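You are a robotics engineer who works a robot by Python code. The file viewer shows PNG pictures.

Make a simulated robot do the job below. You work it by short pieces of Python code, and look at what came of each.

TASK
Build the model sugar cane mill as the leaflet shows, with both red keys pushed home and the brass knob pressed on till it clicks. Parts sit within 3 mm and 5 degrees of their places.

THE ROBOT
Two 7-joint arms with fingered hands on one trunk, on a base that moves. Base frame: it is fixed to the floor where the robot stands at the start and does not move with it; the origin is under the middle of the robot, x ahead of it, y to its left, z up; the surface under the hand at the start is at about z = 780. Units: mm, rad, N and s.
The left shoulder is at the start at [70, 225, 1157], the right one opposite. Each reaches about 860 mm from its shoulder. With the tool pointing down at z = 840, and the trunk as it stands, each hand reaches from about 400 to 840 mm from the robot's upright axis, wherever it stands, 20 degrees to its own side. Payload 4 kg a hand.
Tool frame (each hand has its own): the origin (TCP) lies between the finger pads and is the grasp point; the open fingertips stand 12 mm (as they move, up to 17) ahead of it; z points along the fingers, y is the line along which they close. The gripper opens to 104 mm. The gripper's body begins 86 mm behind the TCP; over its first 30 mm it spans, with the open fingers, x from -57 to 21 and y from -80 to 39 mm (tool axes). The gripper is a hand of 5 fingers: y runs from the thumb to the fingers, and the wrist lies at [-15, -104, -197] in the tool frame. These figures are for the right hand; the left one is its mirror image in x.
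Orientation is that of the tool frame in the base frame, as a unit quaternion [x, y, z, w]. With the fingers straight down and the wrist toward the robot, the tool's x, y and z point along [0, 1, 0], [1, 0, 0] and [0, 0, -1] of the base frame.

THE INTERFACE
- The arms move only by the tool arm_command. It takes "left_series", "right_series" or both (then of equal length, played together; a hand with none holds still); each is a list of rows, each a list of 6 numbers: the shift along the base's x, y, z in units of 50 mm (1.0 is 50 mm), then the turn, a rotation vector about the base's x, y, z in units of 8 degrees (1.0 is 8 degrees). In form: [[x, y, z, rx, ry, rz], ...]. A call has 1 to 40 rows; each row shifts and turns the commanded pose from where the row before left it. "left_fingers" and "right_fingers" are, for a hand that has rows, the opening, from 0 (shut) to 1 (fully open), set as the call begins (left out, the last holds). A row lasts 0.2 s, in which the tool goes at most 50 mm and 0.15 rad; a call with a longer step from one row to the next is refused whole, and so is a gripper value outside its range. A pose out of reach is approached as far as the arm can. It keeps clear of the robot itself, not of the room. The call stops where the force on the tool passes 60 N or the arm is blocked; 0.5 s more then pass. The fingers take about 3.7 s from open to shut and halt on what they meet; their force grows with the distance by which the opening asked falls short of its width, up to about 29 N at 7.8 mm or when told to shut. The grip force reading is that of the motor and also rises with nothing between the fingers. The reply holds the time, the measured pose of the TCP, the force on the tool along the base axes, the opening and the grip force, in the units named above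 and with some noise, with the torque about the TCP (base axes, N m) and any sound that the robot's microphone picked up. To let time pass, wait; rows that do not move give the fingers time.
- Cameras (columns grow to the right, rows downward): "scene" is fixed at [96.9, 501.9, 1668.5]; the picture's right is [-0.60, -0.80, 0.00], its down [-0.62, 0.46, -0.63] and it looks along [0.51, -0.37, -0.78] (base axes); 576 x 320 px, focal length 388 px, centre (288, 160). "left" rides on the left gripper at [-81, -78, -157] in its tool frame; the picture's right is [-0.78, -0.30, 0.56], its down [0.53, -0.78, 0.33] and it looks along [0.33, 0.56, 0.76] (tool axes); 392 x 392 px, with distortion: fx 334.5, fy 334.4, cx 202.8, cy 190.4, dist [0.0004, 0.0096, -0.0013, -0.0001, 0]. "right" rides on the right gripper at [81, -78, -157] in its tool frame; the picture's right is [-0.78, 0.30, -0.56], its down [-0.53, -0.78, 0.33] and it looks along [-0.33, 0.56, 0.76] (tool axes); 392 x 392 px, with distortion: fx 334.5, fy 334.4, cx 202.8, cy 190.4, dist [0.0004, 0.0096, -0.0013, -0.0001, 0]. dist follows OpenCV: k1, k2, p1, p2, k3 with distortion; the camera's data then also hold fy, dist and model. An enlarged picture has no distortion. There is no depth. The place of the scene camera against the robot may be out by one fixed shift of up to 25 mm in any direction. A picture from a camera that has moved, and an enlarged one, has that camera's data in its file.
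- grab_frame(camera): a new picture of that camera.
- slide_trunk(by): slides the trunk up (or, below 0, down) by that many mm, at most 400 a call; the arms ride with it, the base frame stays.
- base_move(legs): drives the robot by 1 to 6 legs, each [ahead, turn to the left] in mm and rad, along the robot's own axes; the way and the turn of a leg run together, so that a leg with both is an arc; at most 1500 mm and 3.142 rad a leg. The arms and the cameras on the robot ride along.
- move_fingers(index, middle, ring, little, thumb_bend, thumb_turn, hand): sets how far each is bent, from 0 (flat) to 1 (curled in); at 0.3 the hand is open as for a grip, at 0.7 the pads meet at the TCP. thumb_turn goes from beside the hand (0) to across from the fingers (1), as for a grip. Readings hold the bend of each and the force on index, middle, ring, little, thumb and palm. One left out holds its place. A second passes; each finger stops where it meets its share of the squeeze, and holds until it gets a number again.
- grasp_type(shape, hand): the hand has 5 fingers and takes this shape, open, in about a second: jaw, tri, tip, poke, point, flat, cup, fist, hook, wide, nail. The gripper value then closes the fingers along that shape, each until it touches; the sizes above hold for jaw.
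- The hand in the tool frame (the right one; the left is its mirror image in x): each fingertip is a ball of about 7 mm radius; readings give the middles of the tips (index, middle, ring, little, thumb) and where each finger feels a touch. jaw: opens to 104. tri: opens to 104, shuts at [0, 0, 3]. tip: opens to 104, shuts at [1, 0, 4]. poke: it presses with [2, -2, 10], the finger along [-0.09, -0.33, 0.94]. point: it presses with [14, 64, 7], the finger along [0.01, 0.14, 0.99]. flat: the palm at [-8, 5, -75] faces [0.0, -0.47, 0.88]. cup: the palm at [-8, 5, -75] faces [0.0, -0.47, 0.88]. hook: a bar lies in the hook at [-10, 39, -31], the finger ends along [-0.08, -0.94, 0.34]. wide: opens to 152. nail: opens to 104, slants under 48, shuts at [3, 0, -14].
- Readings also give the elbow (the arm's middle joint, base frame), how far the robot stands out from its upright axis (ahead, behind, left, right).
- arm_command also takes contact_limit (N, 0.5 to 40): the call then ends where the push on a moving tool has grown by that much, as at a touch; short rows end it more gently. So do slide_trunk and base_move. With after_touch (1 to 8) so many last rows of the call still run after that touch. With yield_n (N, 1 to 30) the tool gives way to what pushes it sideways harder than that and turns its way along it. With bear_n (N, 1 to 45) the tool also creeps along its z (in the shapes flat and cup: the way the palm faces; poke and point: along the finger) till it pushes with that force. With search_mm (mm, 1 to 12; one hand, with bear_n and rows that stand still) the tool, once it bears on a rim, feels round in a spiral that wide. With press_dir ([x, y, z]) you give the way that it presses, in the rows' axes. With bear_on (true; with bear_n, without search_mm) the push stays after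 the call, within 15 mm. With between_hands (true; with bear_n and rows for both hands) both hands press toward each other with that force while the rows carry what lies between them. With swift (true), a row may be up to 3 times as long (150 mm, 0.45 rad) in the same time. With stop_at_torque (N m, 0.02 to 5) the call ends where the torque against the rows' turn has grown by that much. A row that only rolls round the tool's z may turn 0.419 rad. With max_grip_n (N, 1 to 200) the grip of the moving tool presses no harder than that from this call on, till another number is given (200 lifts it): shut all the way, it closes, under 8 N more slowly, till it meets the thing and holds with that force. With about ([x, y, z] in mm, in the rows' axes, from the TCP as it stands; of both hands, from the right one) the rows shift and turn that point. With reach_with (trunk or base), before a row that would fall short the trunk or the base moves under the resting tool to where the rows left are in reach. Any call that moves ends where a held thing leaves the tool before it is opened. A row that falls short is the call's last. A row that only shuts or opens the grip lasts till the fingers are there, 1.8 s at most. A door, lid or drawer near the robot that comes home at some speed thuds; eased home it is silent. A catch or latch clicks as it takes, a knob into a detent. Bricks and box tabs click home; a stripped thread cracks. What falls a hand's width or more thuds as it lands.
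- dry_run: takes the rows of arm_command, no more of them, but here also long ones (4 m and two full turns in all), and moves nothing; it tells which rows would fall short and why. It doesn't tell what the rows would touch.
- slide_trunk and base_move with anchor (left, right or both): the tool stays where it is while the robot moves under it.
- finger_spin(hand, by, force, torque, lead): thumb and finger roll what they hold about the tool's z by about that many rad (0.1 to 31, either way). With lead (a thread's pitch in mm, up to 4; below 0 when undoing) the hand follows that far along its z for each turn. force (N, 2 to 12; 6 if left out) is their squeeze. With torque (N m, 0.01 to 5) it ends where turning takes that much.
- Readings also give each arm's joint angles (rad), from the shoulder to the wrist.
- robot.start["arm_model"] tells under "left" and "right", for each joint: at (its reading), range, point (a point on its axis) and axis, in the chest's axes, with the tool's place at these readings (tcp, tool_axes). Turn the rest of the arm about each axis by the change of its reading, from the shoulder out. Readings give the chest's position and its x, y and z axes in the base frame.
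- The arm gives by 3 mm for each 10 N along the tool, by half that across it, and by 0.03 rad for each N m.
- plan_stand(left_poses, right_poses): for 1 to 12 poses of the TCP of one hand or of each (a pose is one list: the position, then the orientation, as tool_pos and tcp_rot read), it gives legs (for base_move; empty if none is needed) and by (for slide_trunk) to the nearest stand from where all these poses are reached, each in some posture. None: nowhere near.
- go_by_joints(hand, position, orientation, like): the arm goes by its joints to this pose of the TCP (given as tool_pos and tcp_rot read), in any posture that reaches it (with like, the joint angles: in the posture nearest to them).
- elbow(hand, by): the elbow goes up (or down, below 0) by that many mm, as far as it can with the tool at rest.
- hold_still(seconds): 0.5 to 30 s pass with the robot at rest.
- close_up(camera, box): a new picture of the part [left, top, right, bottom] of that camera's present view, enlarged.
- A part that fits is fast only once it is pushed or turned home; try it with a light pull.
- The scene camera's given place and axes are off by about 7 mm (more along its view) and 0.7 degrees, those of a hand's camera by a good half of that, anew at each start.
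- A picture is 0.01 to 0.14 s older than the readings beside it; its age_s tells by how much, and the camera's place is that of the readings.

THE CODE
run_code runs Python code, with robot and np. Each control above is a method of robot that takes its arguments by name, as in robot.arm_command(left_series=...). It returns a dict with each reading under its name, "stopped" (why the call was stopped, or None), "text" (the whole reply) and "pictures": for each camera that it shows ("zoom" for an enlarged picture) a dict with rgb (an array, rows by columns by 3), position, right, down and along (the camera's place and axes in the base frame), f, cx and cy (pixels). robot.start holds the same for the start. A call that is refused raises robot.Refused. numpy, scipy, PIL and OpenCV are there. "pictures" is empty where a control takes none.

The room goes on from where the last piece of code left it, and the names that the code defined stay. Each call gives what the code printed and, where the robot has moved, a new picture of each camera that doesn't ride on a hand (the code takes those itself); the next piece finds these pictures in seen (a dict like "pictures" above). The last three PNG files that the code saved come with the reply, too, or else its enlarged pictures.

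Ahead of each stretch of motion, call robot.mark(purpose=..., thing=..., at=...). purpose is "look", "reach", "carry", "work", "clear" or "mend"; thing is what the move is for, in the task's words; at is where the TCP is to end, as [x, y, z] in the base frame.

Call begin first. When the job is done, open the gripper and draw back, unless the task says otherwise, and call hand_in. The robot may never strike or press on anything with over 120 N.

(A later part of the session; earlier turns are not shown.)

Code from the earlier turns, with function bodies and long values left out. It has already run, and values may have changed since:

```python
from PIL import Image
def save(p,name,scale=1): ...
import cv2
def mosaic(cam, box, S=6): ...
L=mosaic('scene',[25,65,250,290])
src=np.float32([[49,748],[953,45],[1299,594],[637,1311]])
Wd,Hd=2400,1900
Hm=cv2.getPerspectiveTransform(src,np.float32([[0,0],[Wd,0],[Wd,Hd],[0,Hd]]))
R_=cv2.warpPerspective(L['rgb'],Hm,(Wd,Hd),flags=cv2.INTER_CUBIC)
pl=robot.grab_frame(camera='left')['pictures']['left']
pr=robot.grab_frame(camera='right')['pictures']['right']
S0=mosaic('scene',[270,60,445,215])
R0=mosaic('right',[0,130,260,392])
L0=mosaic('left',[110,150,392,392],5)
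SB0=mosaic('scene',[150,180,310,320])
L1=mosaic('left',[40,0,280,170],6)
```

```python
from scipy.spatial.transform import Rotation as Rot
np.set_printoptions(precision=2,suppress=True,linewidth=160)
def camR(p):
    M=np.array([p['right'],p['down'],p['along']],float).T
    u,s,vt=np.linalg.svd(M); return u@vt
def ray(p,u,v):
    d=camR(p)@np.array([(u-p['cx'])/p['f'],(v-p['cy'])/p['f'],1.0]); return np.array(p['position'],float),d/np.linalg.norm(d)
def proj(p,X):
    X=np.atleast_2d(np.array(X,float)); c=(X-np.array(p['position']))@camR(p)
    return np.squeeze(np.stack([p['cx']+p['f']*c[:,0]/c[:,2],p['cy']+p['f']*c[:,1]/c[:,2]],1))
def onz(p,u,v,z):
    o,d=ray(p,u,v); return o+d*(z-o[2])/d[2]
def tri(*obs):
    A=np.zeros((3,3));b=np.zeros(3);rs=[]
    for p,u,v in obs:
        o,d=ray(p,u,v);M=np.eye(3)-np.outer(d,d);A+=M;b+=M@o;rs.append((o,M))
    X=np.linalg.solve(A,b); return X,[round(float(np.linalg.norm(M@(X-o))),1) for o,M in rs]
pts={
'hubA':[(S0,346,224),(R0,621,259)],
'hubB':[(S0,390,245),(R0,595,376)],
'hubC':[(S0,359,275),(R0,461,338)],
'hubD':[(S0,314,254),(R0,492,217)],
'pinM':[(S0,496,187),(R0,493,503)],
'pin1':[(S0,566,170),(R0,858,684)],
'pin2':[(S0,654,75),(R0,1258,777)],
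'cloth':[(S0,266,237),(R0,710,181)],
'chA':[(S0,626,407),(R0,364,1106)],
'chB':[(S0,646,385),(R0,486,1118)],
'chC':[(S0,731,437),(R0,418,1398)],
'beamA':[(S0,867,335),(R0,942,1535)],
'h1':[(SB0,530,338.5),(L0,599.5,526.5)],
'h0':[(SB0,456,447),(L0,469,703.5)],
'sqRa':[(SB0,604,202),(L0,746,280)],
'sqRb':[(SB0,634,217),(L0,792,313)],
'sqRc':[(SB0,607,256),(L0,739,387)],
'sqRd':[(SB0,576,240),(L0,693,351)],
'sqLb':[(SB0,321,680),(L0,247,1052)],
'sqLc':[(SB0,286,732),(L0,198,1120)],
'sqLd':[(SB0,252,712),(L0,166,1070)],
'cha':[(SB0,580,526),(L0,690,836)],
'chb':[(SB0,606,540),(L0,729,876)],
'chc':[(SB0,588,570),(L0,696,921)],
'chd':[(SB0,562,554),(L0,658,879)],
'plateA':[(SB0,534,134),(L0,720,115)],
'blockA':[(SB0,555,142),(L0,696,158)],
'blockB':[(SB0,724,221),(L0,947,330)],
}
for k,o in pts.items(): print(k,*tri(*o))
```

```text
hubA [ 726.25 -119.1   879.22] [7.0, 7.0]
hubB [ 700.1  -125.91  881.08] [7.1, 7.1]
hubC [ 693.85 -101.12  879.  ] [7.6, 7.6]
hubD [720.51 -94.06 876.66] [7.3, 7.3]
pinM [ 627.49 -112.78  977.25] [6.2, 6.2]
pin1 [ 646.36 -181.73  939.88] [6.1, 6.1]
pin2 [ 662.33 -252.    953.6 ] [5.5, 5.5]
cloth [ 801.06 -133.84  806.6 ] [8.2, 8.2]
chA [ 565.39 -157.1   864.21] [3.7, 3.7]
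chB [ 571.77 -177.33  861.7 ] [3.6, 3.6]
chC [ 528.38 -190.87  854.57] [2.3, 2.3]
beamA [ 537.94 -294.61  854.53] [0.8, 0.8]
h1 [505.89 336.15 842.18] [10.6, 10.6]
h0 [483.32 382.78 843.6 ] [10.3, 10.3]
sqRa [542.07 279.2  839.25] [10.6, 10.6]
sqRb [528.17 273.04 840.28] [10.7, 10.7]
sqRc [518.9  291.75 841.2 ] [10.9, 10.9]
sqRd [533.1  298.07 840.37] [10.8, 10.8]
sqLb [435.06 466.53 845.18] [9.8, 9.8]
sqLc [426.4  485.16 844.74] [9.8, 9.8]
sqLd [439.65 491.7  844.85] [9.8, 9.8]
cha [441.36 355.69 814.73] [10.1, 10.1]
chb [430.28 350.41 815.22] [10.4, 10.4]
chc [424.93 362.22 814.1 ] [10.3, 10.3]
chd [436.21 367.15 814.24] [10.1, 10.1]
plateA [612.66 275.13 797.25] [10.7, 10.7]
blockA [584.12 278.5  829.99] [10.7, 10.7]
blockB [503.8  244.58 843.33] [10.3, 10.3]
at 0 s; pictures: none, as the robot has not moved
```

```python
import time
t=time.time()
for i in range(4):
    r=robot.grab_frame(camera='right'); p=r['pictures']['right']; print(p['position'],np.array(p['along'])*1000,np.array(p['right'])*1000)
print(r.keys(), r['text'], time.time()-t)
print(R0['position'],L0['position'])
sc=robot.start['pictures']['scene']
for uv in [(447,127),(330,285),(55,238),(262,68)]:
    print(uv,onz(sc,*uv,780))
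for uv in [(55,550),(625,875),(1009,326),(507,103)]: print('tray',onz(S0,*uv,800))
for uv in [(637,1311),(1299,594),(310,1064)]: print('leaf',onz(L,*uv,780))
r=robot.dry_run(right_series=[[0,0,0,0,0,0]]); print(r)
```

```text
[ 513.9  -89.8 1245.5] [ 556.2 -334.9 -760.5] [ 296.4 -775.   558. ]
[ 513.9  -89.8 1245.5] [ 556.2 -334.9 -760.5] [ 296.4 -775.   558. ]
[ 513.9  -89.8 1245.5] [ 556.2 -334.9 -760.5] [ 296.4 -775.   558. ]
[ 513.9  -89.8 1245.5] [ 556.2 -334.9 -760.5] [ 296.4 -775.   558. ]
dict_keys(['stopped', 'text', 'taken', 'pictures']) taken 1.5327630043029785
[ 513.9  -89.8 1245.5] [ 348.5  190.3 1176.1]
(447, 127) [ 483.3  -411.22  780.  ]
(330, 285) [314.38 218.52 780.  ]
(55, 238) [822.35 699.75 780.  ]
(262, 68) [1078.83 -107.57  780.  ]
tray [702.76  85.22 800.  ]
tray [402.43  -6.62 800.  ]
tray [ 527.61 -412.84  800.  ]
tray [ 822.58 -324.33  800.  ]
leaf [594.63 590.69 780.  ]
leaf [743.94 191.71 780.  ]
leaf [777.48 659.47 780.  ]
{'stopped': None, 'text': 'every row is in reach\nright fingertips at the last pose, as now bent (base frame): [[649.0, -166.0, 1087.0], [650.0, -183.0, 1086.0], [650.0, -200.0, 1090.0], [648.0, -215.0, 1109.0], [532.0, -172.0, 1088.0]]', 'every row is in reach': '', 'right fingertips at the last pose, as now bent (base frame)': [[649.0, -166.0, 1087.0], [650.0, -183.0, 1086.0], [650.0, -200.0, 1090.0], [648.0, -215.0, 1109.0], [532.0, -172.0, 1088.0]], 'pictures': {}}
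at 0 s; pictures: scene
```

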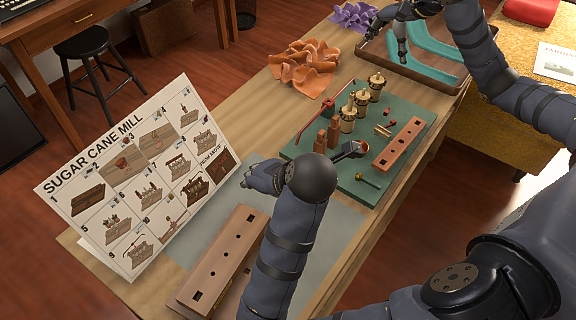

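```python
from scipy.optimize import least_squares
PAR={}  # name -> [value, prior, sigma]
def par(n,v,s): PAR[n]=[float(v),float(v),float(s)]
for c,(sp,sr) in dict(scene=(15,0.012),left=(2.5,0.005),right=(2.5,0.005)).items():
    for i in range(3): par(f'{c}_t{i}',0,sp); par(f'{c}_r{i}',0,sr)
PIC={}
def regpic(name,p,cam,grp=None):
    p['cam']=cam; p['grp']=grp; PIC[name]=p
    if grp and f'{grp}_t0' not in PAR:
        for i in range(3): par(f'{grp}_t{i}',0,0.4); par(f'{grp}_r{i}',0,0.001)
def V(): return {k:v[0] for k,v in PAR.items()}
def cal(p,P=None):
    P=P or V(); c=p['cam']; R=camR(p)
    t=np.array([P[f'{c}_t{i}'] for i in range(3)]); r=np.array([P[f'{c}_r{i}'] for i in range(3)])
    g=p.get('grp')
    if g and f'{g}_t0' in P:
        t=t+[P[f'{g}_t{i}'] for i in range(3)]; r=r+[P[f'{g}_r{i}'] for i in range(3)]
    R2=R@Rot.from_rotvec(r).as_matrix(); q=dict(p); q['position']=np.array(p['position'])+R@t
    q['right'],q['down'],q['along']=R2.T; return q
OBS=[]
def obs(fn,*o,s=1.0,tag=''):
    for (pn,u,v) in o: OBS.append((pn,fn,u,v,s,tag))
def free(name,*o,s=1.0,z=None):
    if name+'_x' not in PAR:
        X=tri(*[(cal(PIC[a]),u,v) for a,u,v in o])[0] if len(o)>1 else onz(cal(PIC[o[0][0]]),o[0][1],o[0][2],z)
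        for k,x in zip('xyz',X): par(f'{name}_{k}',x,200)
    obs(lambda P:np.array([P[name+'_x'],P[name+'_y'],P[name+'_z']]),*o,s=s,tag=name)
def fp(name): return np.array([PAR[f'{name}_{k}'][0] for k in 'xyz'])
def F(P,n,a,b,z):
    c,s=np.cos(np.radians(P[n+'_a'])),np.sin(np.radians(P[n+'_a']))
    return np.array([P[n+'_x']+c*a-s*b,P[n+'_y']+s*a+c*b,z])
def mp(n,expr):
    co=compile(expr,'e','eval')
    return lambda P:F(P,n,*eval(co,{'np':np},P))
def mo(n,expr,*o,s=1.0): obs(mp(n,expr),*o,s=s,tag=n+':'+expr)
def solve(show=2.5):
    names=list(PAR); x0=np.array([PAR[n][0] for n in names]); pr=np.array([PAR[n][1] for n in names]); sg=np.array([PAR[n][2] for n in names])
    used=sorted({o[0] for o in OBS}); idx={k:[i for i,o in enumerate(OBS) if o[0]==k] for k in used}
    uv=np.array([[o[2],o[3]] for o in OBS],float); ss=np.array([o[4] for o in OBS])[:,None]
    def res(x):
        P=dict(zip(names,x)); X=np.array([o[1](P) for o in OBS]); out=np.zeros((len(OBS),2))
        for k in used: out[idx[k]]=proj(cal(PIC[k],P),X[idx[k]])
        return np.concatenate([((out-uv)/ss).ravel(),(x-pr)/sg])
    s=least_squares(res,x0,x_scale=np.minimum(sg,5),loss='soft_l1',f_scale=2.0,max_nfev=40)
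    global SD
    C=np.linalg.inv(s.jac.T@s.jac); SD=dict(zip(names,np.sqrt(np.diag(C))))
    for n,x in zip(names,s.x): PAR[n][0]=float(x)
    e=s.fun[:2*len(OBS)].reshape(-1,2)
    print('rms',np.sqrt((e**2).mean()).round(2))
    for o,d in zip(OBS,e):
        if np.linalg.norm(d)>show: print(' out',o[0],o[5],d*o[4])
def show(*pre): print(', '.join(f'{n}={PAR[n][0]*(1000 if n[-3:-1]=="_r" and n[-1] in "012" else 1):.2f}±{SD.get(n,0)*(1000 if n[-3:-1]=="_r" and n[-1] in "012" else 1):.1f}' for n in PAR if n.startswith(pre)))
regpic('S0',S0,'scene');regpic('SB0',SB0,'scene');regpic('R0',R0,'right','gR0');regpic('L0',L0,'left','gL0')
# mill base: a = depth (away), b = left
for n,v in dict(M_x=480,M_y=380,M_a=26,M_zt=830,M_zp=798,M_p=52,M_q=107,M_qa=7.7,M_qb=10.6,M_ba=44,M_bb=135,M_pa=70,M_pf=150,M_pb=150,M_ca=56,M_ch=6.3).items(): par(n,v,30)
mo('M','0,-M_p,M_zt',('SB0',530,338.5),('L0',599.5,526.5))
mo('M','0,0,M_zt',('SB0',456,447),('L0',469,703.5))
mo('M','0,M_p,M_zt',('SB0',377,562.5))
mo('M','M_qa,-M_q-M_qb,M_zt',('SB0',604,202),('L0',746,280))
mo('M','-M_qa,-M_q-M_qb,M_zt',('SB0',634,217),('L0',792,313))
mo('M','-M_qa,-M_q+M_qb,M_zt',('SB0',607,256),('L0',739,387))
mo('M','M_qa,-M_q+M_qb,M_zt',('SB0',576,240),('L0',693,351))
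mo('M','-M_qa,M_q-M_qb,M_zt',('SB0',321,680),('L0',247,1052))
mo('M','-M_qa,M_q+M_qb,M_zt',('SB0',286,732),('L0',198,1120))
mo('M','M_qa,M_q+M_qb,M_zt',('SB0',252,712),('L0',166,1070))
mo('M','M_qa,M_q-M_qb,M_zt',('SB0',287,660))
mo('M','-M_ca+M_ch,-M_ch,M_zp',('SB0',580,526),('L0',690,836))
mo('M','-M_ca-M_ch,-M_ch,M_zp',('SB0',606,540),('L0',729,876))
mo('M','-M_ca-M_ch,M_ch,M_zp',('SB0',588,570),('L0',696,921))
mo('M','-M_ca+M_ch,M_ch,M_zp',('SB0',562,554),('L0',658,879))
mo('M','M_pa,-M_pb,M_zp',('SB0',534,134),('L0',720,115))
mo('M','M_pa,M_pb,M_zp',('SB0',90,746))
mo('M','M_ba,-M_bb,M_zt',('SB0',555,142),('L0',696,158),s=2)
mo('M','-M_ba,-M_bb,M_zt',('SB0',724,221),('L0',947,330))
mo('M','M_ba,M_bb,M_zt',('SB0',150,710),('L0',69,1018))
mo('M','-M_ba,M_bb,M_zt',('SB0',334,820))
mo('M','-M_ba,-M_bb,M_zp',('L0',996,371))
for n,v in dict(T_x=610,T_y=-160,T_a=16,T_z=800,T_ha=155,T_hb=212).items(): par(n,v,40)
mo('T','T_ha,T_hb,T_z',('S0',55,550));mo('T','-T_ha,T_hb,T_z',('S0',625,876));mo('T','-T_ha,-T_hb,T_z',('S0',1009,326));mo('T','T_ha,-T_hb,T_z',('R0',1237,497))
for n,v in dict(H_x=710,H_y=-110,H_a=16,H_z=870,H_h=13).items(): par(n,v,40)
mo('H','H_h,-H_h,H_z',('S0',346,224),('R0',621,259));mo('H','-H_h,-H_h,H_z',('S0',390,245),('R0',595,376));mo('H','-H_h,H_h,H_z',('S0',359,275),('R0',461,338));mo('H','H_h,H_h,H_z',('S0',314,254),('R0',492,217))
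for k in ['pinM','pin1','pin2','cloth','chA','chB','chC','beamA']:
    free(k,('S0',)+pts[k][0][1:],('R0',)+pts[k][1][1:],s=1.5)
solve(); show('scene','left','right'); show('M_'); show('T_','H_')
for k in ['pinM','pin1','pin2','cloth','chA','chB','chC','beamA']: print(k,fp(k))
```

```text
rms 0.58
scene_t0=5.87±4.4, scene_r0=-5.46±2.8, scene_t1=9.93±3.8, scene_r1=5.37±4.0, scene_t2=7.78±8.7, scene_r2=-0.59±3.6, left_t0=-2.53±2.6, left_r0=1.23±3.7, left_t1=-0.87±2.3, left_r1=-0.67±2.9, left_t2=2.60±2.7, left_r2=-4.47±3.2, right_t0=1.09±2.4, right_r0=-3.57±3.9, right_t1=3.25±2.5, right_r1=0.09±4.4, right_t2=-1.02±2.5, right_r2=-5.22±4.0
M_x=475.86±3.3, M_y=380.96±4.1, M_a=25.11±0.2, M_zt=842.84±6.8, M_zp=809.15±7.3, M_p=51.02±0.8, M_q=105.97±1.6, M_qa=7.30±0.1, M_qb=10.18±0.2, M_ba=39.01±0.6, M_bb=132.36±2.0, M_pa=63.64±1.0, M_pf=150.00±30.0, M_pb=147.16±2.2, M_ca=53.07±0.8, M_ch=6.26±0.1
T_x=590.50±4.3, T_y=-154.77±4.5, T_a=17.00±0.2, T_z=802.80±6.5, T_ha=153.58±2.0, T_hb=208.22±2.5, H_x=707.24±4.0, H_y=-116.89±3.2, H_a=16.80±0.4, H_z=860.37±4.2, H_h=13.64±0.2
pinM [ 625.18 -120.25  957.5 ]
pin1 [ 648.15 -196.27  911.96]
pin2 [ 673.94 -281.43  912.26]
cloth [ 797.85 -140.92  788.52]
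chA [ 561.15 -167.93  838.54]
chB [ 568.35 -189.96  834.15]
chC [ 522.99 -203.85  827.27]
beamA [ 535.3  -318.67  818.87]
at 0 s; pictures: none, as the robot has not moved
```

```python
AM=robot.start['arm_model']
def fk(h,q):
    m=AM[h]; R=np.eye(3); t=np.zeros(3); P=[];A=[]
    for i in range(7):
        a=np.array(m['axis'][i]);a=a/np.linalg.norm(a); p=np.array(m['point'][i])
        P.append(R@p+t);A.append(R@a)
        Ri=cv2.Rodrigues(a*(q[i]-m['at'][i]))[0]
        t=R@(p-Ri@p)+t; R=R@Ri
    return R@np.array(m['tcp'])+t, R@np.array(m['tool_axes']).T, np.array(P), np.array(A)
def Rz(d): return Rot.from_euler('z',d,degrees=True).as_matrix()
def Rx(d): return Rot.from_euler('x',d,degrees=True).as_matrix()
def Ry(d): return Rot.from_euler('y',d,degrees=True).as_matrix()
RD=np.array([[0,1,0],[1,0,0],[0,0,-1.]])
def TR(yaw): return Rz(yaw)@RD
def rv(R): return Rot.from_matrix(R).as_rotvec()
def ik(h,pos,R,stand,q0=None,it=120):
    x,y,hd,zc=stand
    p=Rz(-hd)@(np.array(pos,float)-[x,y,zc]); Rc=Rz(-hd)@R
    rg=np.array(AM[h]['range']); mid=rg.mean(1); half=(rg[:,1]-rg[:,0])/2
    q=np.array(AM['right']['at'] if q0 is None else q0,float)
    for k in range(it):
        t,Rt,P,A=fk(h,q); e=np.concatenate([(p-t)/300,cv2.Rodrigues(Rc@Rt.T)[0].ravel()])
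        J=np.vstack([np.cross(A,t-P).T/300,A.T]); Ji=J.T@np.linalg.inv(J@J.T+1e-3*np.eye(6))
        g=np.exp(-(q-rg[:,0])/0.2)-np.exp(-(rg[:,1]-q)/0.2)
        n=np.linalg.svd(J)[2][-1]
        dq=Ji@e+(n*np.clip(n@g*1.0,-.08,.08) if k<it-15 else 0)
        q=q+dq*min(1,0.3/max(1e-9,np.abs(dq).max())); q[3]=max(q[3],0.03)
    return q,np.linalg.norm(e)*300,np.minimum(q-rg[:,0],rg[:,1]-q),(Rz(hd)@P.T).T+[x,y,zc]
print(fk('left',robot.start['left_joint angles'])[:2])
def Mw(a,b,z): return F(V(),'M',a,b,z)
poses=dict(cup=([530,-85,820],17),chute=([550,-185,830],107),r2=([674,-281,880],17),r2up=([674,-281,1000],17),knob=([460,10,815],17),beam=([485,-190,820],17),sweep=([707,-117,855],17),key1=([570,-265,810],18),key2=([525,-245,810],-15),
 Mcup=(Mw(-100,0,815),25),Mch=(Mw(-60,0,830),115),ML=(Mw(0,106,970),25),MkL=(Mw(-30,106,945),115),MkR=(Mw(-30,-106,945),115),MkR2=(Mw(-30,-106,945),-65),Msw=(Mw(0,0,1020),55),Mkn=(Mw(0,0,1020),25))
for st in [(0,0,25,1200),(-20,200,15,1200),(-20,200,15,1300)]:
    print(st)
    for k,(p,y) in poses.items():
        q,e,m,P=ik('right',p,TR(y),st); print('  ',k,q,'err %.0f'%e,'marg %.2f j%d'%(m.min(),m.argmin()+1),P[3].round())
```

```text
(array([ 427.65,  270.6 , -136.03]), array([[-0.,  1.,  0.],
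       [ 1.,  0., -0.],
       [-0.,  0., -1.]]))
(0, 0, 25, 1200)
   cup [ 0.16  1.09 -0.6   2.17  0.39 -1.17  1.07] err 0 marg 0.34 j4 [ 318. -417. 1042.]
   chute [ 0.32  1.27 -0.57  1.57  1.93 -1.21 -1.46] err 0 marg 0.80 j6 [ 336. -435. 1102.]
   r2 [-0.11  1.18  0.12  1.65  1.06 -0.97  0.21] err 0 marg 0.86 j4 [ 293. -449. 1075.]
   r2up [-0.13  1.38  0.3   1.73  1.25 -1.14  0.26] err 0 marg 0.79 j4 [ 306. -464. 1141.]
   knob [ 0.53  0.89 -1.13  2.25  0.21 -1.47  1.36] err 0 marg 0.26 j4 [ 370. -345. 1012.]
   beam [-0.52  0.58  0.35  2.29  0.5  -1.21  0.31] err 0 marg 0.22 j4 [ 130. -394.  954.]
   sweep [ 0.56  0.97 -0.59  1.59  0.75 -1.07  0.55] err 0 marg 0.92 j4 [ 377. -366. 1043.]
   key1 [-0.39  0.7   0.45  1.94  0.77 -1.11  0.05] err 0 marg 0.57 j4 [ 182. -406.  966.]
   key2 [-0.5   0.85  0.2   2.19  0.27 -1.31  1.09] err 0 marg 0.33 j4 [ 187. -438. 1003.]
   Mcup [ 1.12 -0.08 -1.67  1.42  0.48 -1.47  1.62] err 0 marg 0.32 j2 [ 405.   -7. 1056.]
   Mch [ 1.18  0.03 -1.49  1.06  1.6  -0.9  -0.7 ] err 0 marg 0.43 j2 [ 432.  -36. 1076.]
   ML [ 1.49 -0.54 -1.57  0.61  0.89 -1.29  1.25] err 0 marg -0.14 j2 [ 327.  109. 1179.]
   MkL [ 1.44 -0.39 -1.52  0.48  1.89 -1.04 -0.83] err 0 marg 0.01 j2 [ 364.   82. 1163.]
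   MkR [ 1.36  0.32 -1.41  1.29  1.75 -1.09 -0.71] err 0 marg 0.72 j2 [ 478. -118. 1136.]
   MkR2 [ 1.67 -0.32 -2.05  0.8   1.68 -1.84  2.6 ] err 0 marg 0.08 j2 [ 386.   64. 1222.]
   Msw [ 1.61  0.02 -1.57  1.3   1.14 -1.12  0.86] err 0 marg 0.42 j2 [ 452.  -23. 1213.]
   Mkn [ 1.68 -0.12 -1.66  1.22  1.07 -1.38  1.41] err 0 marg 0.28 j2 [ 427.   15. 1233.]
(-20, 200, 15, 1200)
   cup [-0.22  1.11 -0.03  1.93  0.82 -0.88  0.39] err 0 marg 0.59 j4 [ 169. -288. 1052.]
   chute [ 0.97  1.18 -1.24  0.93  2.14 -1.5  -2.01] err 0 marg 0.51 j6 [ 301. -255. 1124.]
   r2 [ 0.55  1.09 -0.24  0.95  1.35 -1.04 -0.56] err 0 marg 0.91 j4 [ 276. -254. 1076.]
   r2up [ 0.86  1.26 -0.52  1.05  1.47 -1.18 -0.42] err 0 marg 0.83 j6 [ 277. -276. 1142.]
   knob [-0.09  1.16 -0.4   2.22  0.45 -1.    0.89] err 0 marg 0.30 j4 [ 188. -287. 1059.]
   beam [-0.4   0.68  0.59  1.87  0.97 -1.16 -0.28] err 0 marg 0.64 j4 [  83. -230.  964.]
   sweep [ 0.64  0.93 -0.46  1.2   1.06 -0.98 -0.09] err 0 marg 1.02 j6 [ 305. -213. 1046.]
   key1 [-0.18  1.01  0.29  1.37  1.3  -0.94 -0.47] err 0 marg 0.97 j1 [ 167. -276. 1030.]
   key2 [-0.33  0.77  0.47  1.77  0.61 -1.11  0.38] err 0 marg 0.74 j4 [ 111. -242.  976.]
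   Mcup [ 1.09  0.32 -1.72  1.97  0.38 -1.48  1.59] err 0 marg 0.53 j6 [ 399.  -10. 1049.]
   Mch [ 1.07  0.39 -1.4   1.53  1.55 -1.02 -0.77] err 0 marg 0.79 j2 [ 400.  -32. 1053.]
   ML [ 1.6  -0.05 -1.7   1.57  0.95 -1.38  1.54] err 0 marg 0.35 j2 [ 414.  120. 1208.]
   MkL [ 1.39  0.11 -1.5   1.37  1.73 -1.02 -0.59] err 0 marg 0.52 j2 [ 424.   67. 1142.]
   MkR [ 1.33  0.61 -1.4   1.55  1.87 -1.18 -0.92] err 0 marg 0.83 j6 [ 416.  -95. 1137.]
   MkR2 [ 0.56 -0.56 -0.25  1.52 -1.17 -2.13  1.24] err 0 marg -0.16 j2 [218. 216. 975.]
   Msw [ 1.6   0.4  -1.55  1.79  1.16 -1.12  0.8 ] err 0 marg 0.72 j4 [ 435.  -24. 1208.]
   Mkn [ 1.78  0.26 -1.74  1.8   1.09 -1.3   1.48] err 0 marg 0.66 j2 [ 430.   19. 1263.]
(-20, 200, 15, 1300)
   cup [-0.12  1.01 -0.29  1.7   0.69 -0.66  0.38] err 0 marg 0.81 j4 [ 174. -267. 1118.]
   chute [ 0.81  0.93 -1.07  0.55  2.02 -1.49 -2.22] err 0 marg 0.51 j6 [ 325. -204. 1161.]
   r2 [ 0.56  0.91 -0.19  0.69  1.32 -0.92 -0.8 ] err 0 marg 0.65 j4 [ 294. -217. 1137.]
   r2up [ 0.57  1.12 -0.26  0.98  1.37 -1.06 -0.53] err 0 marg 0.94 j6 [ 275. -259. 1186.]
   knob [-0.11  0.97 -0.52  1.97  0.26 -0.82  0.85] err 0 marg 0.55 j4 [ 170. -259. 1105.]
   beam [-0.41  0.69  0.37  1.65  0.98 -0.85 -0.36] err 0 marg 0.74 j1 [  82. -229. 1064.]
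   sweep [ 0.58  0.78 -0.44  0.96  1.04 -0.8  -0.26] err 0 marg 0.93 j4 [ 306. -179. 1108.]
   key1 [-0.04  0.96 -0.01  1.11  1.44 -0.71 -0.68] err 0 marg 1.07 j4 [ 187. -258. 1111.]
   key2 [-0.33  0.85  0.16  1.53  0.55 -0.76  0.57] err 0 marg 0.82 j1 [ 122. -255. 1091.]
   Mcup [ 0.54  0.29 -1.35  1.73 -0.01 -1.33  1.22] err 0 marg 0.68 j6 [ 289.  -29. 1027.]
   Mch [ 0.89  0.31 -1.38  1.3   1.49 -0.94 -0.98] err 0 marg 0.71 j2 [ 369.  -14. 1101.]
   ML [ 1.28 -0.05 -1.66  1.48  0.64 -1.38  1.48] err 0 marg 0.36 j2 [ 400.  116. 1203.]
   MkL [ 1.18  0.08 -1.5   1.26  1.6  -0.96 -0.71] err 0 marg 0.49 j2 [ 404.   73. 1176.]
   MkR [ 1.11  0.56 -1.34  1.44  1.74 -1.12 -1.04] err 0 marg 0.89 j6 [ 399.  -85. 1174.]
   MkR2 [ 0.45 -0.41 -0.35  1.41 -0.92 -2.04  1.51] err 0 marg -0.03 j6 [ 212.  172. 1038.]
   Msw [ 1.29  0.39 -1.48  1.76  0.88 -1.1   0.76] err 0 marg 0.75 j4 [ 424.  -24. 1214.]
   Mkn [ 1.48  0.26 -1.72  1.77  0.79 -1.32  1.49] err 0 marg 0.66 j2 [ 434.   20. 1267.]
at 0 s; pictures: none, as the robot has not moved
```

```python
poses['key2b']=([525,-245,810],165); poses.pop('MkR2'); poses['MLlow']=(Mw(0,106,910),25)
for st in [(0,0,35,1200),(0,0,35,1260),(0,0,42,1220),(0,0,42,1280)]:
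    print(st)
    out=[]
    for k,(p,y) in poses.items():
        q0=None
        if y>120: q0=ik('right',p,TR(100),st)[0]
        q,e,m,P=ik('right',p,TR(y),st,q0); out.append('%s e%.0f m%.2f j%d q4 %.1f'%(k,e,m.min(),m.argmin()+1,q[3]))
    print('; '.join(out))
def quat(R): return Rot.from_matrix(R).as_quat().tolist()
ks=['cup','chute','r2','knob','beam','sweep','key1','Mcup','Mch','MLlow','MkL','Msw']
r=robot.plan_stand(right_poses=[list(map(float,poses[k][0]))+quat(TR(poses[k][1])) for k in ks]); print(r['text'])
```

```text
(0, 0, 35, 1200)
cup e0 m0.25 j4 q4 2.3; chute e0 m0.66 j1 q4 1.6; r2 e0 m0.78 j6 q4 1.7; r2up e0 m0.60 j6 q4 1.8; knob e0 m0.15 j4 q4 2.4; beam e0 m0.18 j4 q4 2.3; sweep e0 m0.80 j4 q4 1.7; key1 e0 m0.54 j4 q4 2.0; key2 e0 m0.27 j4 q4 2.2; Mcup e0 m0.51 j2 q4 1.6; Mch e0 m0.70 j2 q4 1.3; ML e0 m0.18 j2 q4 1.0; MkL e0 m0.37 j2 q4 0.9; MkR e0 m0.92 j6 q4 1.5; Msw e0 m0.68 j2 q4 1.5; Mkn e0 m0.52 j2 q4 1.4; key2b e0 m0.49 j6 q4 1.5; MLlow e0 m0.16 j2 q4 0.9
(0, 0, 35, 1260)
cup e0 m0.39 j4 q4 2.1; chute e0 m0.75 j1 q4 1.5; r2 e0 m0.84 j1 q4 1.6; r2up e0 m0.69 j6 q4 1.8; knob e0 m0.31 j4 q4 2.2; beam e0 m0.32 j4 q4 2.2; sweep e0 m0.91 j4 q4 1.6; key1 e0 m0.67 j4 q4 1.8; key2 e0 m0.42 j4 q4 2.1; Mcup e0 m0.50 j2 q4 1.5; Mch e0 m0.65 j2 q4 1.2; ML e0 m0.16 j2 q4 0.9; MkL e0 m0.35 j2 q4 0.8; MkR e0 m0.95 j6 q4 1.5; Msw e0 m0.68 j2 q4 1.5; Mkn e0 m0.52 j2 q4 1.4; key2b e0 m0.52 j7 q4 1.4; MLlow e0 m0.13 j2 q4 0.8
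(0, 0, 42, 1220)
cup e0 m0.25 j4 q4 2.3; chute e0 m0.53 j1 q4 1.6; r2 e0 m0.72 j6 q4 1.7; r2up e0 m0.54 j6 q4 1.8; knob e0 m0.14 j4 q4 2.4; beam e0 m0.21 j4 q4 2.3; sweep e0 m0.78 j4 q4 1.7; key1 e0 m0.57 j4 q4 1.9; key2 e0 m0.31 j4 q4 2.2; Mcup e0 m0.51 j6 q4 1.7; Mch e0 m0.85 j2 q4 1.4; ML e0 m0.37 j2 q4 1.1; MkL e0 m0.58 j2 q4 1.1; MkR e0 m0.89 j4 q4 1.6; Msw e0 m0.81 j6 q4 1.6; Mkn e0 m0.61 j6 q4 1.6; key2b e0 m0.39 j6 q4 1.5; MLlow e0 m0.35 j2 q4 1.1
(0, 0, 42, 1280)
cup e0 m0.40 j4 q4 2.1; chute e0 m0.59 j1 q4 1.5; r2 e0 m0.80 j1 q4 1.6; r2up e0 m0.63 j6 q4 1.8; knob e0 m0.31 j4 q4 2.2; beam e0 m0.37 j4 q4 2.1; sweep e0 m0.89 j4 q4 1.6; key1 e0 m0.65 j2 q4 1.8; key2 e0 m0.46 j4 q4 2.1; Mcup e0 m0.52 j6 q4 1.5; Mch e0 m0.79 j2 q4 1.3; ML e0 m0.35 j2 q4 1.1; MkL e0 m0.55 j2 q4 1.0; MkR e0 m0.95 j4 q4 1.6; Msw e0 m0.82 j6 q4 1.6; Mkn e0 m0.62 j6 q4 1.6; key2b e0 m0.45 j7 q4 1.3; MLlow e0 m0.32 j2 q4 1.0
legs: [[0.0, -1.571], [-150.0, 0.0], [0.0, 2.094]]
by: 0.0
at 0 s; pictures: scene
```

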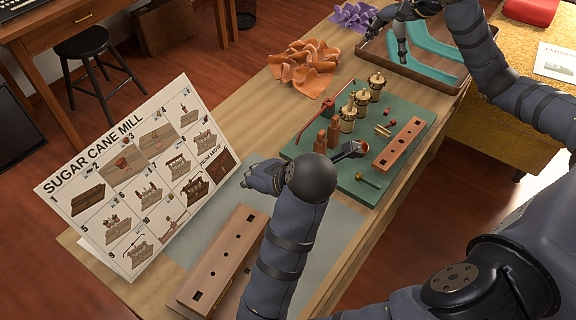

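```python
from scipy.spatial.transform import Slerp
ST=dict(robot.start); CMD={'left':[np.array([427.3,271.2,1020.6]),TR(0)],'right':[np.array([590.7,-172.5,1089.]),TR(0)]}
LOG=[]
def upd(r):
    for k,v in r.items():
        if k!='pictures': ST[k]=v
    LOG.append({k:v for k,v in r.items() if k!='pictures'}); return r
def tcp(h='right'): return np.array(ST[h+'_tool_pos'],float),Rot.from_quat(ST[h+'_tcp_rot']).as_matrix()
def ypr(R):
    M=R@RD.T; yaw=np.degrees(np.arctan2(M[1,0]-M[0,1],M[0,0]+M[1,1])); return yaw,np.degrees(rv(M@Rz(-yaw)))[:2]
KNOWN=set(robot.start.keys())
def rep(r,h='right'):
    p,R=tcp(h); y,t=ypr(R)
    print('t',r.get('clock'),'stop:',r['stopped'],'|',h,p,'yaw %.2f'%y,'tilt',t,'cmd',CMD[h][0],'F',ST[h+'_contact_force'],'T',ST[h+'_torque'],'w',ST[h+'_grip_width'],'g',ST[h+'_grasp_force'],'ff',ST[h+'_finger forces'],{k:v for k,v in r.items() if k not in KNOWN})
def path(p0,R0,wps,vmax=40,wmax=0.13,rnd=25,n=None,ramp=2.5):
    P=[np.array(p0,float)]+[np.array(w[0],float) for w in wps]; Rs=[R0]
    for w in wps: Rs.append(Rs[-1] if w[1] is None else w[1])
    d=[max(np.linalg.norm(P[i+1]-P[i]),np.linalg.norm(rv(Rs[i+1]@Rs[i].T))*vmax/wmax,1e-3) for i in range(len(wps))]
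    s=np.concatenate([[0],np.cumsum(d)]); Ltot=s[-1]; sl=Slerp(s,Rot.from_matrix(np.array(Rs))); P=np.array(P)
    def prof(n):
        k=np.arange(n)+0.5; w=np.minimum(1,np.minimum(k+0.3,n-k+0.1)/ramp); return w/w.sum()
    if n is None:
        n=1
        while prof(n).max()*Ltot>vmax: n+=1
    u=np.clip(np.cumsum(prof(n))*Ltot,0,Ltot); out=[]
    for x in u:
        hw=min(rnd,x,Ltot-x); xs=np.clip(np.linspace(x-hw,x+hw,9),0,Ltot)
        out.append((np.array([np.interp(xs,s,P[:,j]).mean() for j in range(3)]),sl(xs).mean().as_matrix()))
    return out
def rows(p0,R0,pl):
    out=[]
    for p,R in pl:
        out.append([float(x) for x in np.concatenate([(p-p0)/50,np.degrees(rv(R@R0.T))/8])]); p0,R0=p,R
    return out
def move(wps,h='right',f=None,dry=False,vmax=40,wmax=0.13,rnd=25,still=0,other=None,fo=None,n=None,**kw):
    p0,R0=CMD[h]; pl=path(p0,R0,wps,vmax,wmax,rnd,n); a={}
    o='left' if h=='right' else 'right'
    if other:
        pl2=path(*CMD[o],other,vmax,wmax,rnd); n=max(len(pl),len(pl2))
        pl=path(p0,R0,wps,vmax,wmax,rnd,n); pl2=path(*CMD[o],other,vmax,wmax,rnd,n)
        a[o+'_series']=rows(*CMD[o],pl2)+[[0]*6]*still
    a[h+'_series']=rows(p0,R0,pl)+[[0]*6]*still
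    if dry:
        r=robot.dry_run(**a); print(len(pl),'rows:',r['text'][:500].split('fingertips')[0]); return r
    if f is not None: a[h+'_fingers']=float(f)
    if fo is not None: a[o+'_fingers']=float(fo)
    r=upd(robot.arm_command(**a,**kw))
    CMD[h]=[pl[-1][0],pl[-1][1]]
    if other: CMD[o]=[pl2[-1][0],pl2[-1][1]]
    rep(r,h)
    if other: rep(r,o)
    return r
def caminfo(h):
    p=robot.grab_frame(camera=h)['pictures'][h]; t,R=tcp(h)
    print(h,'cam in tool',R.T@(p['position']-t),(R.T@camR(p)).T.ravel()*1000); return p
print('cup',onz(cal(S0),543,520,825),'postA',onz(cal(S0),394,341,905),'postB',onz(cal(S0),309,432,905),'knob',onz(cal(S0),535,686,820))
robot.mark(purpose='reach',thing='copper pot',at=[530,-85,825])
r=upd(robot.grasp_type(shape='tri',hand='right')); rep(r); print(ST['right_fingertips'])
caminfo('right')
r=move([([520,-85,970],TR(17))],f=0.66)
print(r['text'],r['pictures'].keys())
caminfo('right');caminfo('left')
R1=mosaic('right',[0,0,392,392],4); save(R1,'a.png')
```

```text
cup [539.4  -95.76 825.  ] postA [615.07 -58.17 905.  ] postB [594.75   8.99 905.  ] knob [472.53 -28.7  820.  ]
t 0.9 stop: None | right [ 590.9 -172.7 1088.5] yaw 0.00 tilt [-0.08 -0.08] cmd [ 590.7 -172.5 1089. ] F [0.8, -0.5, -0.2] T [0.03, 0.0, 0.0] w 102.2 g 0.1 ff [0.0, 0.0, 0.0, 0.0, 0.0, 0.1] {}
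[[9.2, 57.6, 3.6], [-8.4, 59.1, 4.0], [-25.4, -7.8, -51.5], [-36.8, -8.8, -55.0], [0.0, -58.5, 1.3]]
right cam in tool [  82.68  -76.88 -157.13] [-775.85  296.88 -556.71 -535.13 -777.05  331.41 -334.2   555.03  761.74]
t 2.7 stop: None | right [518.1 -84.8 969.6] yaw 17.25 tilt [-0.04 -0.25] cmd [520. -85. 970.] F [-0.1, -0.3, 0.7] T [-0.02, 0.0, 0.04] w 68.2 g 0.0 ff [0.0, 0.0, 0.0, 0.1, 0.0, 0.1] {"right joints allow a turn about the tool's z of": [2.443, -3.665]}
clock: 2.7
left_tool_pos: [427.6, 271.6, 1020.9]
left_tcp_rot: [0.706, 0.708, 0.0, 0.0]
left_contact_force: [0.3, 0.7, -0.1]
left_torque: [-0.02, -0.01, 0.03]
left_grip_width: 103.4
left_grasp_force: 0.1
left_shape: jaw
left_bend: [0.3, 0.3, 0.3, 0.3, 0.3, 0.97]
left_finger forces: [0.0, 0.1, 0.1, 0.0, 0.0, 0.1]
left_fingertips: [[-6.1, 58.5, 3.1], [10.8, 59.0, 4.6], [27.9, 60.5, -0.1], [42.9, 57.1, -19.3], [0.3, -58.4, 2.2]]
left_joint angles: [0.635, 0.834, -0.141, 2.407, 0.941, -2.005, 0.744]
left_elbow: [219.2, 467.7, 984.2]
right_tool_pos: [518.1, -84.8, 969.6]
right_tcp_rot: [0.593, 0.805, 0.001, 0.002]
right_contact_force: [-0.1, -0.3, 0.7]
right_torque: [-0.02, 0.0, 0.04]
right_grip_width: 68.2
right_grasp_force: 0.0
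right_shape: tri
right_bend: [0.44, 0.43, 0.95, 0.96, 0.44, 0.99]
right_finger forces: [0.0, 0.0, 0.0, 0.1, 0.0, 0.1]
right_fingertips: [[9.0, 40.8, 4.0], [-8.3, 41.6, 3.9], [-25.1, -7.7, -55.2], [-36.7, -8.2, -60.8], [-0.3, -41.7, 2.8]]
right_joint angles: [0.976, 0.511, -0.824, 2.054, 0.728, -1.712, 0.756]
right_elbow: [321.8, -372.5, 1002.8]
right joints allow a turn about the tool's z of: [2.443, -3.665]
trunk travel left (down, up): [-652.0, 288.0]
robot x, y, heading: [-1.0, -0.6, -0.001]
stands out: [592.0, 270.0, 548.0, 450.0]
chest position: [0.2, 0.4, 1157.4]
chest axes: [[1.0, 0.0, -0.0002], [0.0, 1.0, -0.0002], [0.0002, 0.0002, 1.0]] dict_keys([])
right cam in tool [  80.46  -75.76 -157.47] [-775.93  296.07 -557.02 -535.17 -776.43  332.8  -333.95  556.33  760.9 ]
left cam in tool [ -80.88  -79.03 -155.1 ] [-776.51 -298.9   554.7   536.57 -775.19  333.42  330.33  556.54  762.33]
at 3 s; pictures: scene, a.png
```

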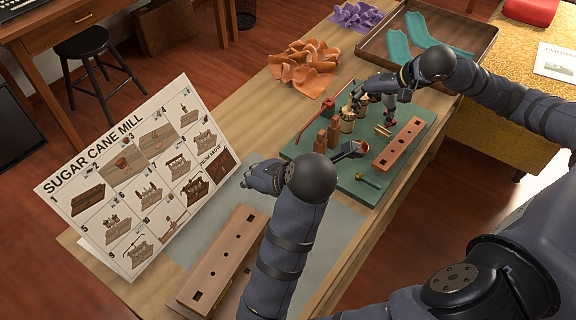

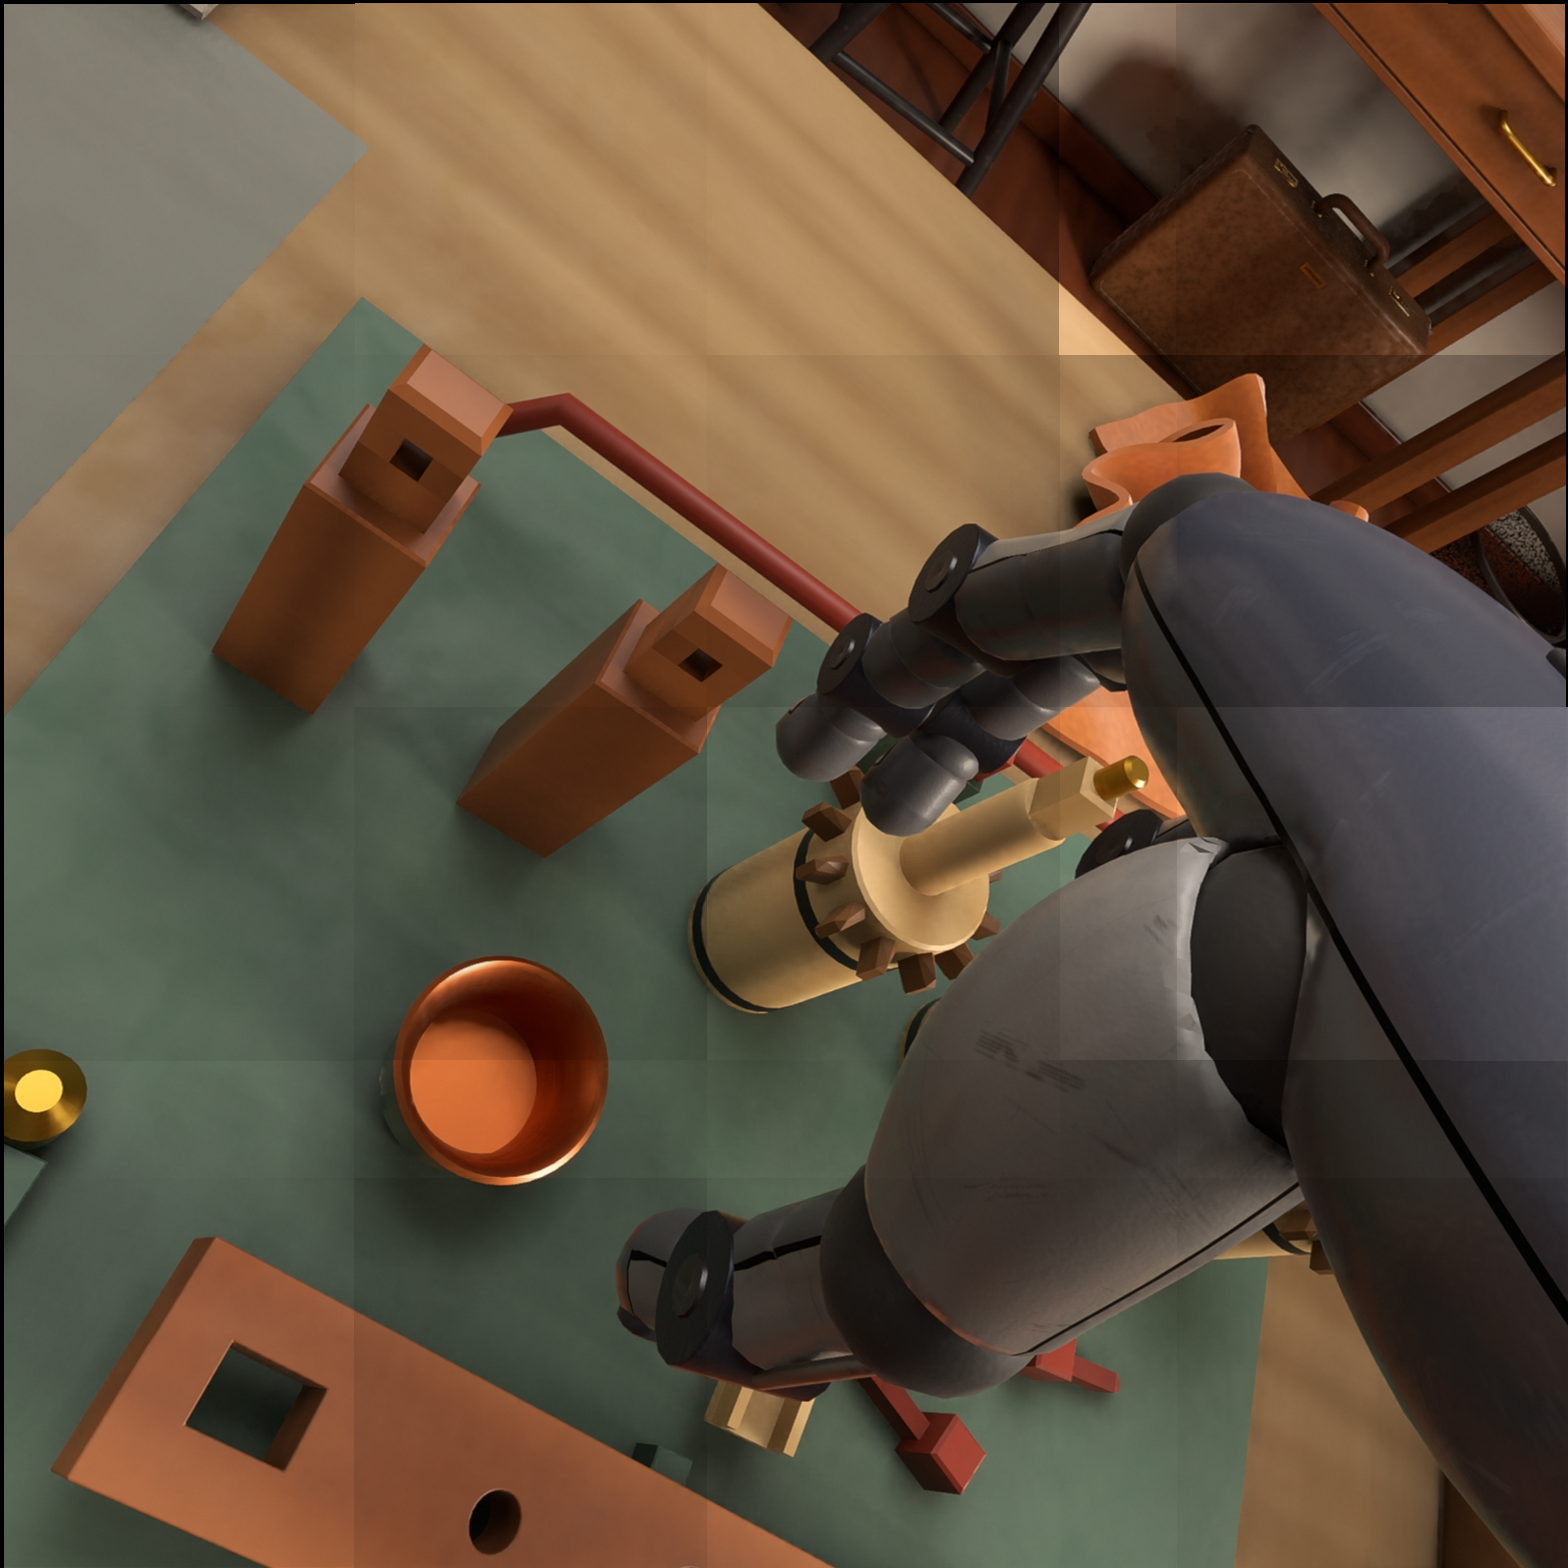

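```python
def orth(M):
    u,s,vt=np.linalg.svd(M); return u@vt
MOUNT={'right':(np.array([82.7,-77.0,-157.1]),orth(np.array([[-775.85,296.88,-556.71],[-535.13,-777.05,331.41],[-334.2,555.03,761.74]]).T/1000)),
'left':(np.array([-80.9,-79.0,-155.05]),orth(np.array([[-776.51,-298.9,554.7],[536.57,-775.19,333.42],[330.33,556.54,762.33]]).T/1000))}
def tool_of(p,h):
    t,Rm=MOUNT[h]; R=camR(p)@Rm.T; return np.array(p['position'])-R@t,R
def now(h='right',pr=True):
    p,R=tool_of(robot.grab_frame(camera=h)['pictures'][h],h)
    if pr:
        y,t=ypr(R); print(h,'now',p,'yaw %.2f'%y,'tilt',t,'cmd',CMD[h][0],'%.2f'%ypr(CMD[h][1])[0])
    return p,R
now()
regpic('R1',R1,'right','gR1'); R1['tips']=np.array(ST['right_fingertips']); R0['tips']=np.array(robot.start['right_fingertips']); L0['tips']=np.array(robot.start['left_fingertips'])
def tipsW(p,h='right'):
    t,R=tool_of(p,h); return t+p['tips']@R.T
print(proj(cal(R1),tipsW(R1)),proj(cal(R0),tipsW(R0)),proj(cal(L0),tipsW(L0,'left')))
def crops(items,name,w=80,k=5,cols=4):
    # items: (pic,u,v)
    ims=[]
    for p,u,v in items:
        M=np.array([[k,0,-(u-w/2)*k],[0,k,-(v-w/2)*k]],float)
        im=cv2.warpAffine(p['rgb'],M,(w*k,w*k),flags=cv2.INTER_CUBIC); c=w*k//2
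        cv2.drawMarker(im,(c,c),(0,255,0),cv2.MARKER_CROSS,14,1); cv2.putText(im,'%.0f,%.0f'%(u,v),(4,14),0,0.45,(0,255,255),1); ims.append(im)
    while len(ims)%cols: ims.append(ims[0]*0)
    Image.fromarray(np.vstack([np.hstack(ims[i:i+cols]) for i in range(0,len(ims),cols)])).save(name)
S1=mosaic('scene',[225,60,445,215]); regpic('S1',S1,'scene')
def draw(p,name,pts=(),lines=(),balls=(),box=None,k=1):
    q=cal(p); im=p['rgb']
    x0,y0=(0,0) if box is None else box[:2]
    if box is None: box=[0,0,im.shape[1],im.shape[0]]
    im=cv2.warpAffine(im,np.array([[k,0,-x0*k],[0,k,-y0*k]],float),(int((box[2]-x0)*k),int((box[3]-y0)*k)),flags=cv2.INTER_CUBIC)
    px=lambda X:(np.atleast_2d(proj(q,X))-[x0,y0])*k
    for X in pts: cv2.drawMarker(im,tuple(int(round(a)) for a in px(X)[0]),(0,255,0),cv2.MARKER_CROSS,11,1)
    for l in lines: cv2.polylines(im,[np.round(px(l)*16).astype(np.int32)],False,(0,255,255),1,cv2.LINE_AA,4)
    for X,r in balls: cv2.circle(im,tuple(int(round(a*16)) for a in px(X)[0]),int(16*k*r*q['f']/((X-q['position'])@q['along'])),(0,255,0),1,cv2.LINE_AA,4)
    if name: Image.fromarray(im).save(name)
    return im
draw(S1,'a.png',balls=[(x,7) for x in tipsW(R1)])
a=draw(R1,None,balls=[(x,7) for x in tipsW(R1)],box=[740,620,1000,880],k=2)
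b=draw(R1,None,balls=[(x,7) for x in tipsW(R1)],box=[580,1160,840,1420],k=2)
c=draw(R0,None,balls=[(x,7) for x in tipsW(R0)],box=[1200,100,1547,447],k=1.5)
Image.fromarray(np.hstack([a,b,c[:520]])).save('b.png')
```

```text
right now [520.19 -86.45 970.09] yaw 17.25 tilt [-0.   -0.34] cmd [520. -85. 970.] 17.00
[[ 819.75  744.61]
 [ 902.68  797.73]
 [1214.52 1058.89]
 [1320.96 1102.28]
 [ 688.72 1280.19]] [[1301.9   226.63]
 [1411.41  304.2 ]
 [1541.29  377.4 ]
 [1748.34  410.21]
 [ 964.65 1345.89]] [[ 397.9   105.93]
 [ 307.67  176.44]
 [ 190.18  223.3 ]
 [  11.76  256.49]
 [ 682.85 1076.24]]
at 3 s; pictures: a.png, b.png
```

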